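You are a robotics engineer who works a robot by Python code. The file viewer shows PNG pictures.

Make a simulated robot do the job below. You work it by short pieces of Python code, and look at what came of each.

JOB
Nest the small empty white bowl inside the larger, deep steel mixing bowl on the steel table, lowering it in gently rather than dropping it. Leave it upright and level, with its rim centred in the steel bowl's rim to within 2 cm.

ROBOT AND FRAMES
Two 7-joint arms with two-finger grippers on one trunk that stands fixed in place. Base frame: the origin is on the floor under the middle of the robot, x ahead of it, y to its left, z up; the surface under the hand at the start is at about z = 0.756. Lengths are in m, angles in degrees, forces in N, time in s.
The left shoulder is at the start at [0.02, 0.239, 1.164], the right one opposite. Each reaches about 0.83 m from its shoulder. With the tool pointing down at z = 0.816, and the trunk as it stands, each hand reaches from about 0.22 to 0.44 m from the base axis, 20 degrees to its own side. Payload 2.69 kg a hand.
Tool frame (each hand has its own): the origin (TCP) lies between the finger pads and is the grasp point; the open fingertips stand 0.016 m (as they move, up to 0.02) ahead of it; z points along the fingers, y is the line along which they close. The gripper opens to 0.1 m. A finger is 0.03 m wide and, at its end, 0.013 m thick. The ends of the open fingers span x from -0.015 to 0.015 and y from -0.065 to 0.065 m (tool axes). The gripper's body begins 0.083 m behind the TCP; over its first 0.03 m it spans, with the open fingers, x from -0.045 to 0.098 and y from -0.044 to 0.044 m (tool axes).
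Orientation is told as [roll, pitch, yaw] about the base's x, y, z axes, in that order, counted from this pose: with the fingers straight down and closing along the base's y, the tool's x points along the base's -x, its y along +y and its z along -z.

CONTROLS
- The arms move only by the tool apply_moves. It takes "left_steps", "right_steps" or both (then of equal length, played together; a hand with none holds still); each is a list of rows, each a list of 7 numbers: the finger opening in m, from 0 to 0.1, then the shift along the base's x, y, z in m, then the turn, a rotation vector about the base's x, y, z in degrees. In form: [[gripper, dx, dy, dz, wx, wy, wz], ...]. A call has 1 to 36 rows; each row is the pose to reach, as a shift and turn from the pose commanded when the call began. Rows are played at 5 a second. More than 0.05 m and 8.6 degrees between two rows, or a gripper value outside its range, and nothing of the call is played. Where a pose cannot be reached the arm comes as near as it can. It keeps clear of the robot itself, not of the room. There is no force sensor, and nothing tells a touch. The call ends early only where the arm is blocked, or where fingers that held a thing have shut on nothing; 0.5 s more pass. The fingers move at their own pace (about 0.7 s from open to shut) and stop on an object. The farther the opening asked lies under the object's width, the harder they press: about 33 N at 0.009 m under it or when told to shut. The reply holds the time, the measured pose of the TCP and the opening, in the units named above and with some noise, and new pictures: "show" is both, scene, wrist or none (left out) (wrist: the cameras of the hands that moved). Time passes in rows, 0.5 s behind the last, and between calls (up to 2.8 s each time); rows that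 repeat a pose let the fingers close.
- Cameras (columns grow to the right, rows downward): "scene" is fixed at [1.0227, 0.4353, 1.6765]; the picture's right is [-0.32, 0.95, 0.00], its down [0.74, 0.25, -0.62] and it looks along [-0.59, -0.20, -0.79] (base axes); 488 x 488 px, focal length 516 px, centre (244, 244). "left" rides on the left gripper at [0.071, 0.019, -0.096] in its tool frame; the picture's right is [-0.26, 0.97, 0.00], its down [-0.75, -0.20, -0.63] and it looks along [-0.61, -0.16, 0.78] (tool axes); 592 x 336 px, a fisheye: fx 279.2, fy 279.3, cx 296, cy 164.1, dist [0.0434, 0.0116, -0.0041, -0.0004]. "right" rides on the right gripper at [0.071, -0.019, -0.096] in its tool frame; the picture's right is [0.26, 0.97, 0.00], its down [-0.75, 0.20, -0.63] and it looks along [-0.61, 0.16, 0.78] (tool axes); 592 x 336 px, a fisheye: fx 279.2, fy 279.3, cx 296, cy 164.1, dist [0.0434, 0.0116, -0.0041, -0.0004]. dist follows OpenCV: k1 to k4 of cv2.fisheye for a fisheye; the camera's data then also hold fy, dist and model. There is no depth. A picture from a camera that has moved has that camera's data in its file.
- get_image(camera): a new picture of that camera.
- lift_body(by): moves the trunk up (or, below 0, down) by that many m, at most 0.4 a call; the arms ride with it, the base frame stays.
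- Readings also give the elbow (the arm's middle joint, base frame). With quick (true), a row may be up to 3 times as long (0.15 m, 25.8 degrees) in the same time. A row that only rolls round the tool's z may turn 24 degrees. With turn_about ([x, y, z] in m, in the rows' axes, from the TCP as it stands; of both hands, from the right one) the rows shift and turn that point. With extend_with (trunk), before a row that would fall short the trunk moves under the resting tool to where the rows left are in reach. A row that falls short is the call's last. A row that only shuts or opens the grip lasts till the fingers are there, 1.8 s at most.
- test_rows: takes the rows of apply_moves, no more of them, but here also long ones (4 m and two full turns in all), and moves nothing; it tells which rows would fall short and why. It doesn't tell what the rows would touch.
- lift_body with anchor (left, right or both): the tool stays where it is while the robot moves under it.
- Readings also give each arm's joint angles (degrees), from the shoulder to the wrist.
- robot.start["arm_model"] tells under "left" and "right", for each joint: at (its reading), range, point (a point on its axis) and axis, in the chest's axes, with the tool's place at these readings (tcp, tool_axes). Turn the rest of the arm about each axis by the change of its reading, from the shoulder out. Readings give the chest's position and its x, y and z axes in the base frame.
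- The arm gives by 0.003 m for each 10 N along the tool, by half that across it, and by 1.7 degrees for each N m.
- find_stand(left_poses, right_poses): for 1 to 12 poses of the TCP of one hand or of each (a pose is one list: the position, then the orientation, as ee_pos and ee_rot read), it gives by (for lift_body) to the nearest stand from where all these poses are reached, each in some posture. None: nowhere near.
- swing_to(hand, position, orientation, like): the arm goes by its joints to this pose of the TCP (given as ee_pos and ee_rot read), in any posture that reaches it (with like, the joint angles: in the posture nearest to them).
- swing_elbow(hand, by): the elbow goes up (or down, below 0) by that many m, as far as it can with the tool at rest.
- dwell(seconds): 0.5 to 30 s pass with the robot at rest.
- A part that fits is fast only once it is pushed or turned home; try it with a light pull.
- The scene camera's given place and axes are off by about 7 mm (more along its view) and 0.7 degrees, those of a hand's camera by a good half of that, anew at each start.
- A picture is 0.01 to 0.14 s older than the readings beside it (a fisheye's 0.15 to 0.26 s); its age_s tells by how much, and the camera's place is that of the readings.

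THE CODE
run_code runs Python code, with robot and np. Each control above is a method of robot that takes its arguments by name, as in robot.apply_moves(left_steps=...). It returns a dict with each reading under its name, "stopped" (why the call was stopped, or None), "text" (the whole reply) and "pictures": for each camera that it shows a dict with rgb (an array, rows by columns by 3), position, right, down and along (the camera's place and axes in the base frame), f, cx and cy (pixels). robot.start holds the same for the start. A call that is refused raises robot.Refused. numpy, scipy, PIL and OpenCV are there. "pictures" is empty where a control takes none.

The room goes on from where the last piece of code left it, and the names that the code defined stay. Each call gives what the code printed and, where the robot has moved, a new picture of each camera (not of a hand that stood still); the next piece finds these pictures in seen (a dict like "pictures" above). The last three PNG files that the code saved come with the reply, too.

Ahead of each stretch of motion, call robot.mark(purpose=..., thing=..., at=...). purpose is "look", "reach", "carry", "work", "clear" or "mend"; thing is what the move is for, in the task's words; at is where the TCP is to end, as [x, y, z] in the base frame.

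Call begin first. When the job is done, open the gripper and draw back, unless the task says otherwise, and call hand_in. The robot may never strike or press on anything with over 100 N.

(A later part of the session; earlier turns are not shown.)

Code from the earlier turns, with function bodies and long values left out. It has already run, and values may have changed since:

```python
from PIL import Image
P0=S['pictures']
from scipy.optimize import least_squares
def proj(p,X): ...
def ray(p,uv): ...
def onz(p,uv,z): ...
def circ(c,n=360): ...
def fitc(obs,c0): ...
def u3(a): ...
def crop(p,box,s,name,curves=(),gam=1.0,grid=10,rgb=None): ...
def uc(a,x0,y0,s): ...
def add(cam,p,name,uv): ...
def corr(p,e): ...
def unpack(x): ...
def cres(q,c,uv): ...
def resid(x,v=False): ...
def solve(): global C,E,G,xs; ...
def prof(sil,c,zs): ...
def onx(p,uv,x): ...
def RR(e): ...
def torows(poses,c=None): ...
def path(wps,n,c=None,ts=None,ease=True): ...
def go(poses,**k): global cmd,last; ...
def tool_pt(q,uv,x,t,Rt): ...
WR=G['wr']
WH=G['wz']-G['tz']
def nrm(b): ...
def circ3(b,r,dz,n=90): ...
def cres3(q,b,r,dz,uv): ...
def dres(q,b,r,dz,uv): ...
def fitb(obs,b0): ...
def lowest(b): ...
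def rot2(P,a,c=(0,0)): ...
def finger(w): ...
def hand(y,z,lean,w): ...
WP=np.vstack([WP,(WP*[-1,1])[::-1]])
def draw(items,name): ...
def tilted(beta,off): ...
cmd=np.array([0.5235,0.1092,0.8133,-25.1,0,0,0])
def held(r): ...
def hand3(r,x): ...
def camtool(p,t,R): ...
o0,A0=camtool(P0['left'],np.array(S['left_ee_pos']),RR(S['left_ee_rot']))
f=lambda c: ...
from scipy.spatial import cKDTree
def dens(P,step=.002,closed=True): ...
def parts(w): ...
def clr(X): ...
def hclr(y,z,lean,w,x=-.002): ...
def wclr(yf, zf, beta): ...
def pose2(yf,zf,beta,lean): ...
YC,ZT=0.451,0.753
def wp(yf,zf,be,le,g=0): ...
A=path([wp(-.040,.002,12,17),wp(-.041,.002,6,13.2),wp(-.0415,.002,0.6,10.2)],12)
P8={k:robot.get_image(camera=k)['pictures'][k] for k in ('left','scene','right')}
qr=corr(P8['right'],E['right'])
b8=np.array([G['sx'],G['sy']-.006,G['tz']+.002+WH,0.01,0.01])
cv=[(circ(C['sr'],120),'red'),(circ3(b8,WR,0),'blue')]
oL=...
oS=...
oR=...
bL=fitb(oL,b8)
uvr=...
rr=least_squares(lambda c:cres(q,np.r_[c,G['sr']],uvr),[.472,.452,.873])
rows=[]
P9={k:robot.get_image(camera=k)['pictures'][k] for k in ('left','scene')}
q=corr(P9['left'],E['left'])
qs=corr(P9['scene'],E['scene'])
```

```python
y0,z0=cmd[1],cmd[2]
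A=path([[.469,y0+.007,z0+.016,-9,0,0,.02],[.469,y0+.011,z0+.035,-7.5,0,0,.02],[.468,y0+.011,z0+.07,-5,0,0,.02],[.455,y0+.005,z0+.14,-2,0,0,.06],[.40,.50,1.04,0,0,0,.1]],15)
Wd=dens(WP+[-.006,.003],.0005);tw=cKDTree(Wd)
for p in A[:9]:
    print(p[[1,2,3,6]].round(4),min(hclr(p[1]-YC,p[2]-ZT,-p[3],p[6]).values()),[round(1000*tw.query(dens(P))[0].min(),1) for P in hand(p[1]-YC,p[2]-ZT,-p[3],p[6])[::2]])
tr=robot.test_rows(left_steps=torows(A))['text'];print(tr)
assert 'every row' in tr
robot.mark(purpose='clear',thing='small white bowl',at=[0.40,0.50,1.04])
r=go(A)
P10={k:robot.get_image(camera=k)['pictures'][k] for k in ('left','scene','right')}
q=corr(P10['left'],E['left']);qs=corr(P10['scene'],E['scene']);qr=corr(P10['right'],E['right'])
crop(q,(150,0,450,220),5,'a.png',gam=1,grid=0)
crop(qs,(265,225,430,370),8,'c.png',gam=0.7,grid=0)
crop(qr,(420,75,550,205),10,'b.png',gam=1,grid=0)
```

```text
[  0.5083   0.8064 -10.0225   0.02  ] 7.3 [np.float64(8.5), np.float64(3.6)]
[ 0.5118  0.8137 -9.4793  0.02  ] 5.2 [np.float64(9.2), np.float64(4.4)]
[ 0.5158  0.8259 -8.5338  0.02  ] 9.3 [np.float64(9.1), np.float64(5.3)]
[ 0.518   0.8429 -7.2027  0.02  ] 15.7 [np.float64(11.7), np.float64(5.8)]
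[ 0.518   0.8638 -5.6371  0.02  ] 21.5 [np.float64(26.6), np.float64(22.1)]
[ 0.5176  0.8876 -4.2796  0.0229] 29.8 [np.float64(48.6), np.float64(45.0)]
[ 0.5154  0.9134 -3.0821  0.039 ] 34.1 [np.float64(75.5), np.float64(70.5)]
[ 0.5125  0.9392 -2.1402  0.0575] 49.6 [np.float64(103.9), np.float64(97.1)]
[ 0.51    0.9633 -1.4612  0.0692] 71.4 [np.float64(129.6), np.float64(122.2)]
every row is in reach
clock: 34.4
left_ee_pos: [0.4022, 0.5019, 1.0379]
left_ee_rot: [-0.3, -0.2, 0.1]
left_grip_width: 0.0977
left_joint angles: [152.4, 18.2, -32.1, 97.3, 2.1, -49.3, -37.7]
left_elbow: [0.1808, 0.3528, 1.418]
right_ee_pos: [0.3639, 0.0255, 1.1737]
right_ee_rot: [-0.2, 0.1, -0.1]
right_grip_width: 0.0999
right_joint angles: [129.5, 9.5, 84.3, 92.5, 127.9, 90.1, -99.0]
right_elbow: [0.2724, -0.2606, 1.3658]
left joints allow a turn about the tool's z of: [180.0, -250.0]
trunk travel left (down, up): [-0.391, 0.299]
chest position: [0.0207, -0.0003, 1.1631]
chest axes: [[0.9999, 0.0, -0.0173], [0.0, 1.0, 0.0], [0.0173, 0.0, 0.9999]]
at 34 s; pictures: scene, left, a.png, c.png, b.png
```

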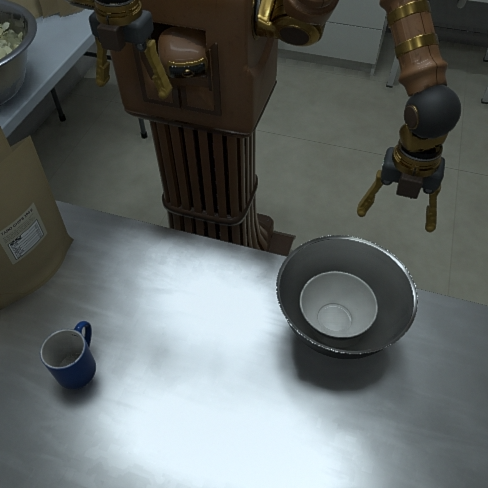

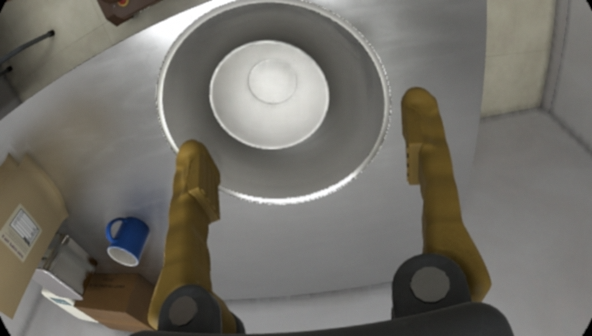

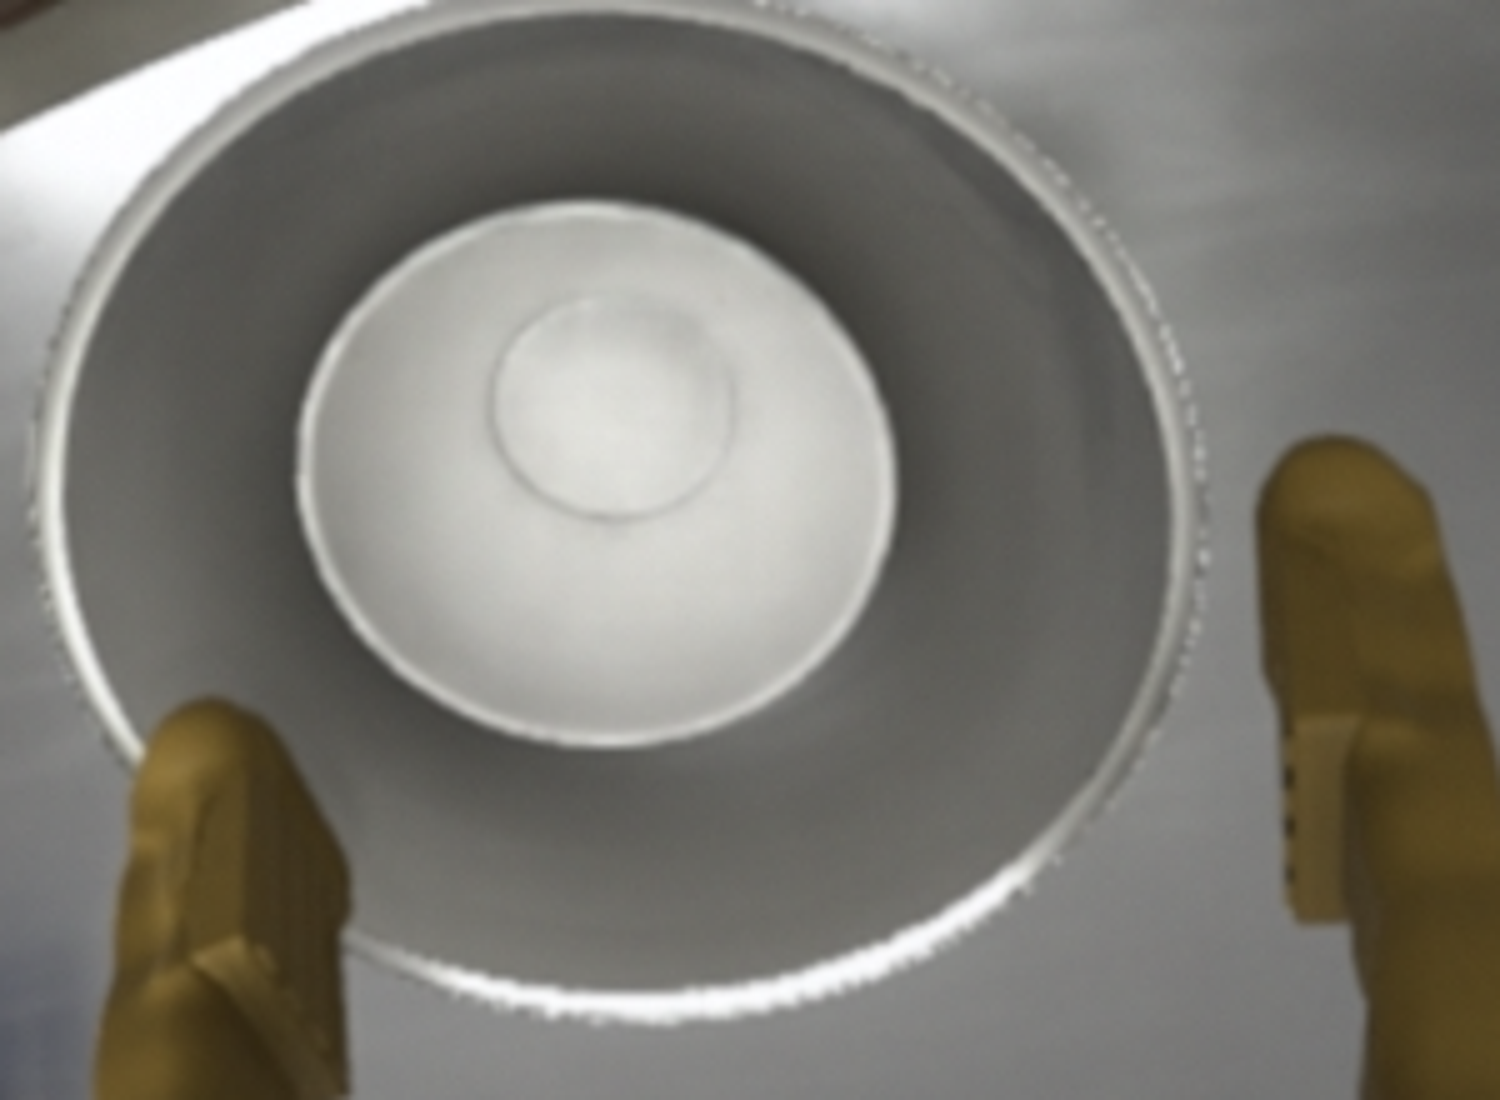

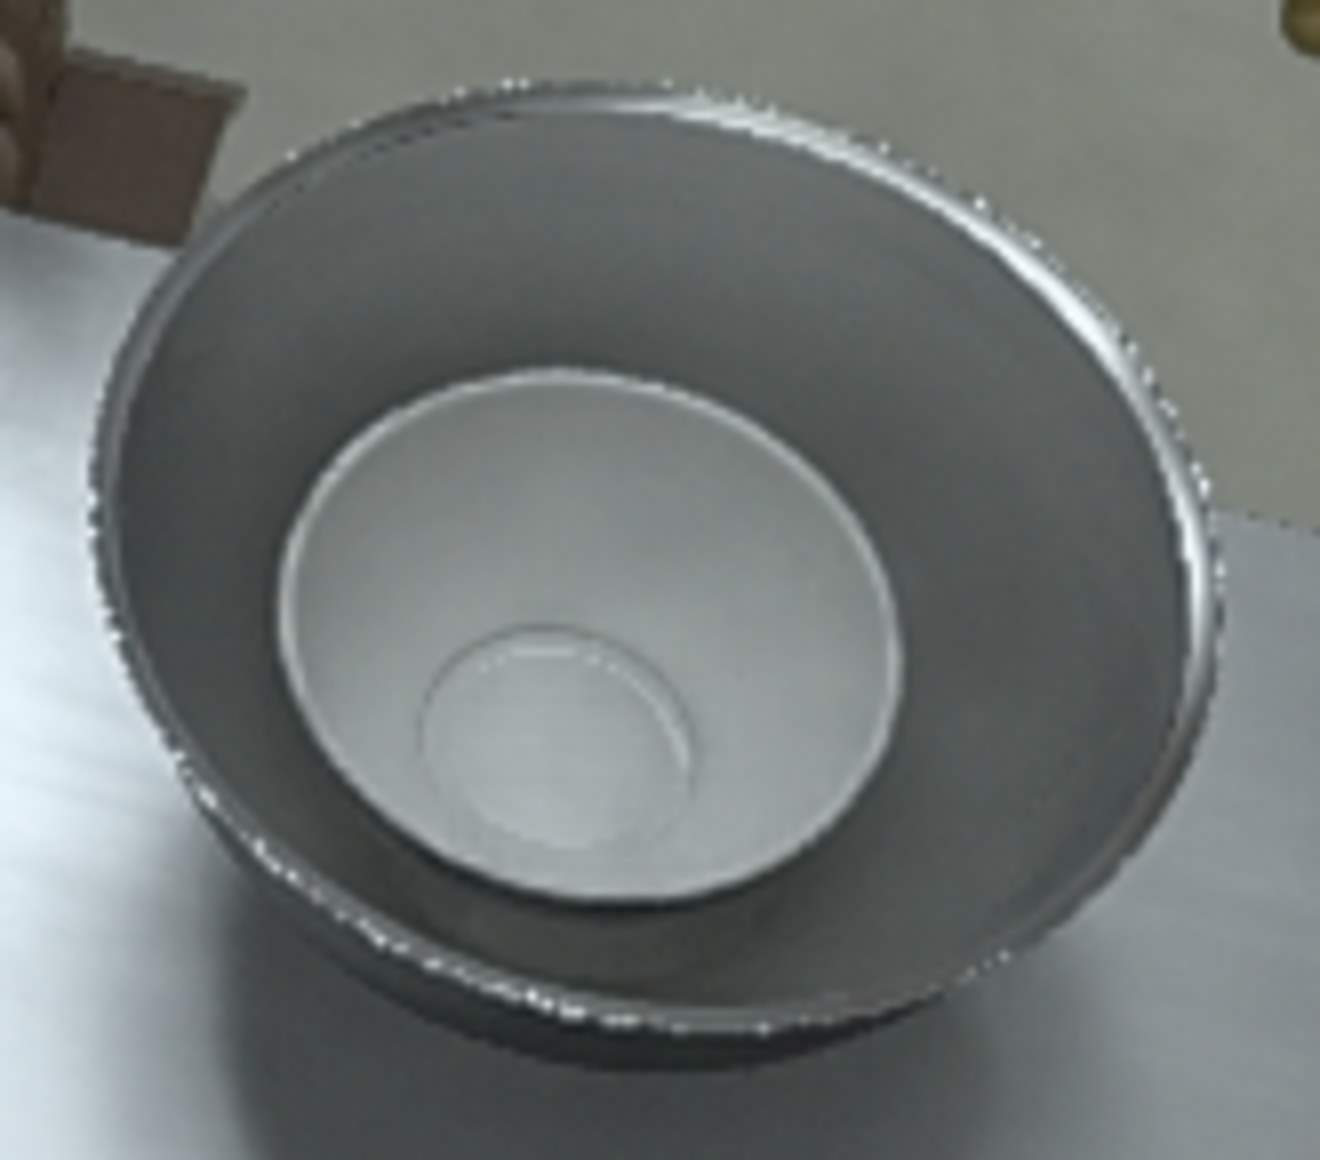

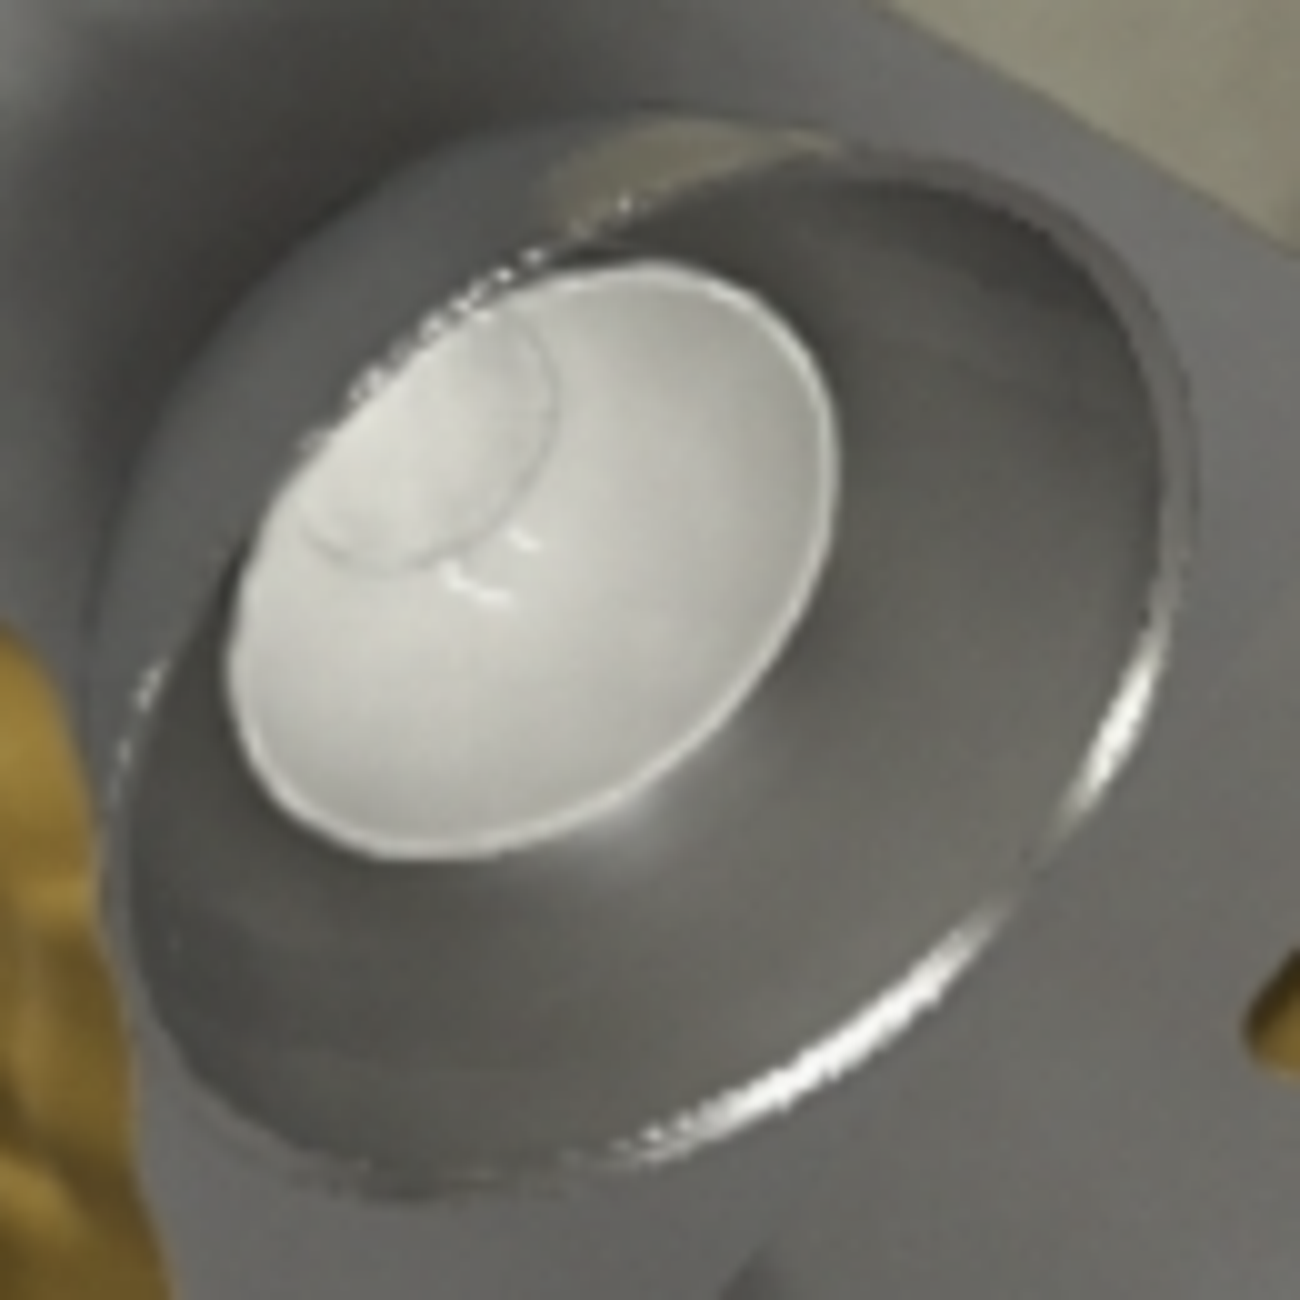

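```python
oL=[(q,'r',uc([(305,470),(335,345),(420,255),(590,207),(740,250),(850,360),(888,490),(855,615),(760,706),(615,740),(470,710),(355,615)],150,0,5)),
    (q,'f',uc([(492,405),(520,330),(600,295),(700,330),(735,410),(700,485),(615,519),(525,485)],150,0,5))]
oS=[(qs,'r',uc([(285,610),(315,490),(410,408),(560,373),(720,410),(840,515),(896,660),(865,785),(770,870),(625,899),(470,862),(340,750)],265,225,8)),
    (qs,'f',uc([(418,745),(450,660),(545,624),(650,662),(697,750)],265,225,8))]
oR=[(qr,'r',uc([(560,285),(650,270),(740,298),(810,375),(830,470),(795,610),(700,742),(570,825),(420,851),(290,805),(235,680)],420,75,10))]
bL=fitb(oL,b8);bA=fitb(oS+oR,b8)
uvr=uc([(65,480),(100,300),(210,145),(400,42),(610,13),(830,58),(1020,180),(1135,350),(1172,520),(1135,700),(1020,862),(850,955),(650,992),(450,968),(130,730),(80,610)],150,0,5)
s=least_squares(lambda c:cres(q,np.r_[c,G['sr']],uvr),[.472,.452,.873]).x
print('steel',s.round(4),'offset mm',((bL[:2]-s[:2])*1000).round(1),((bA[:2]-[G['sx'],G['sy']])*1000).round(1))
Image.fromarray(np.hstack([P0['scene']['rgb'],P10['scene']['rgb'],(3*np.abs(P0['scene']['rgb'].astype(int)-P10['scene']['rgb'])).clip(0,255).astype(np.uint8)])).save('d.png')
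```

```text
[ 0.4709  0.4428  0.8227  0.3888 -0.5284] rms 0.37
[ 0.473   0.4452  0.8273 -0.787  -0.2857] rms 0.32
steel [0.4713 0.4506 0.8751] offset mm [-0.4 -7.8] [ 0.7 -7.5]
at 34 s; pictures: d.png
```

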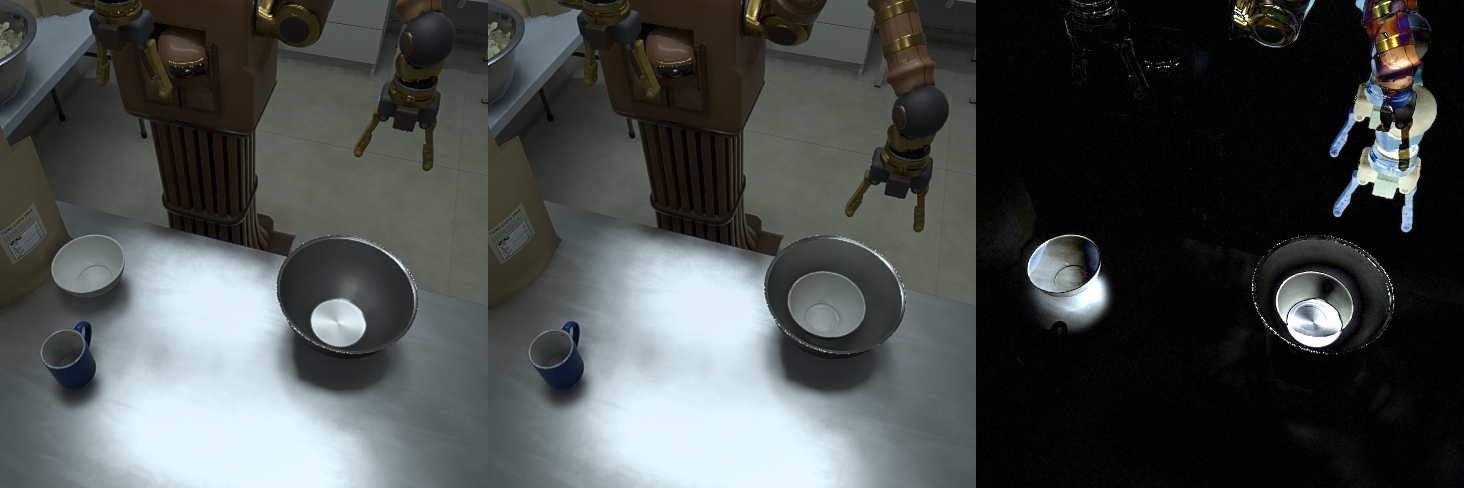

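Request:
hand_in()

```text
Handed in.
```

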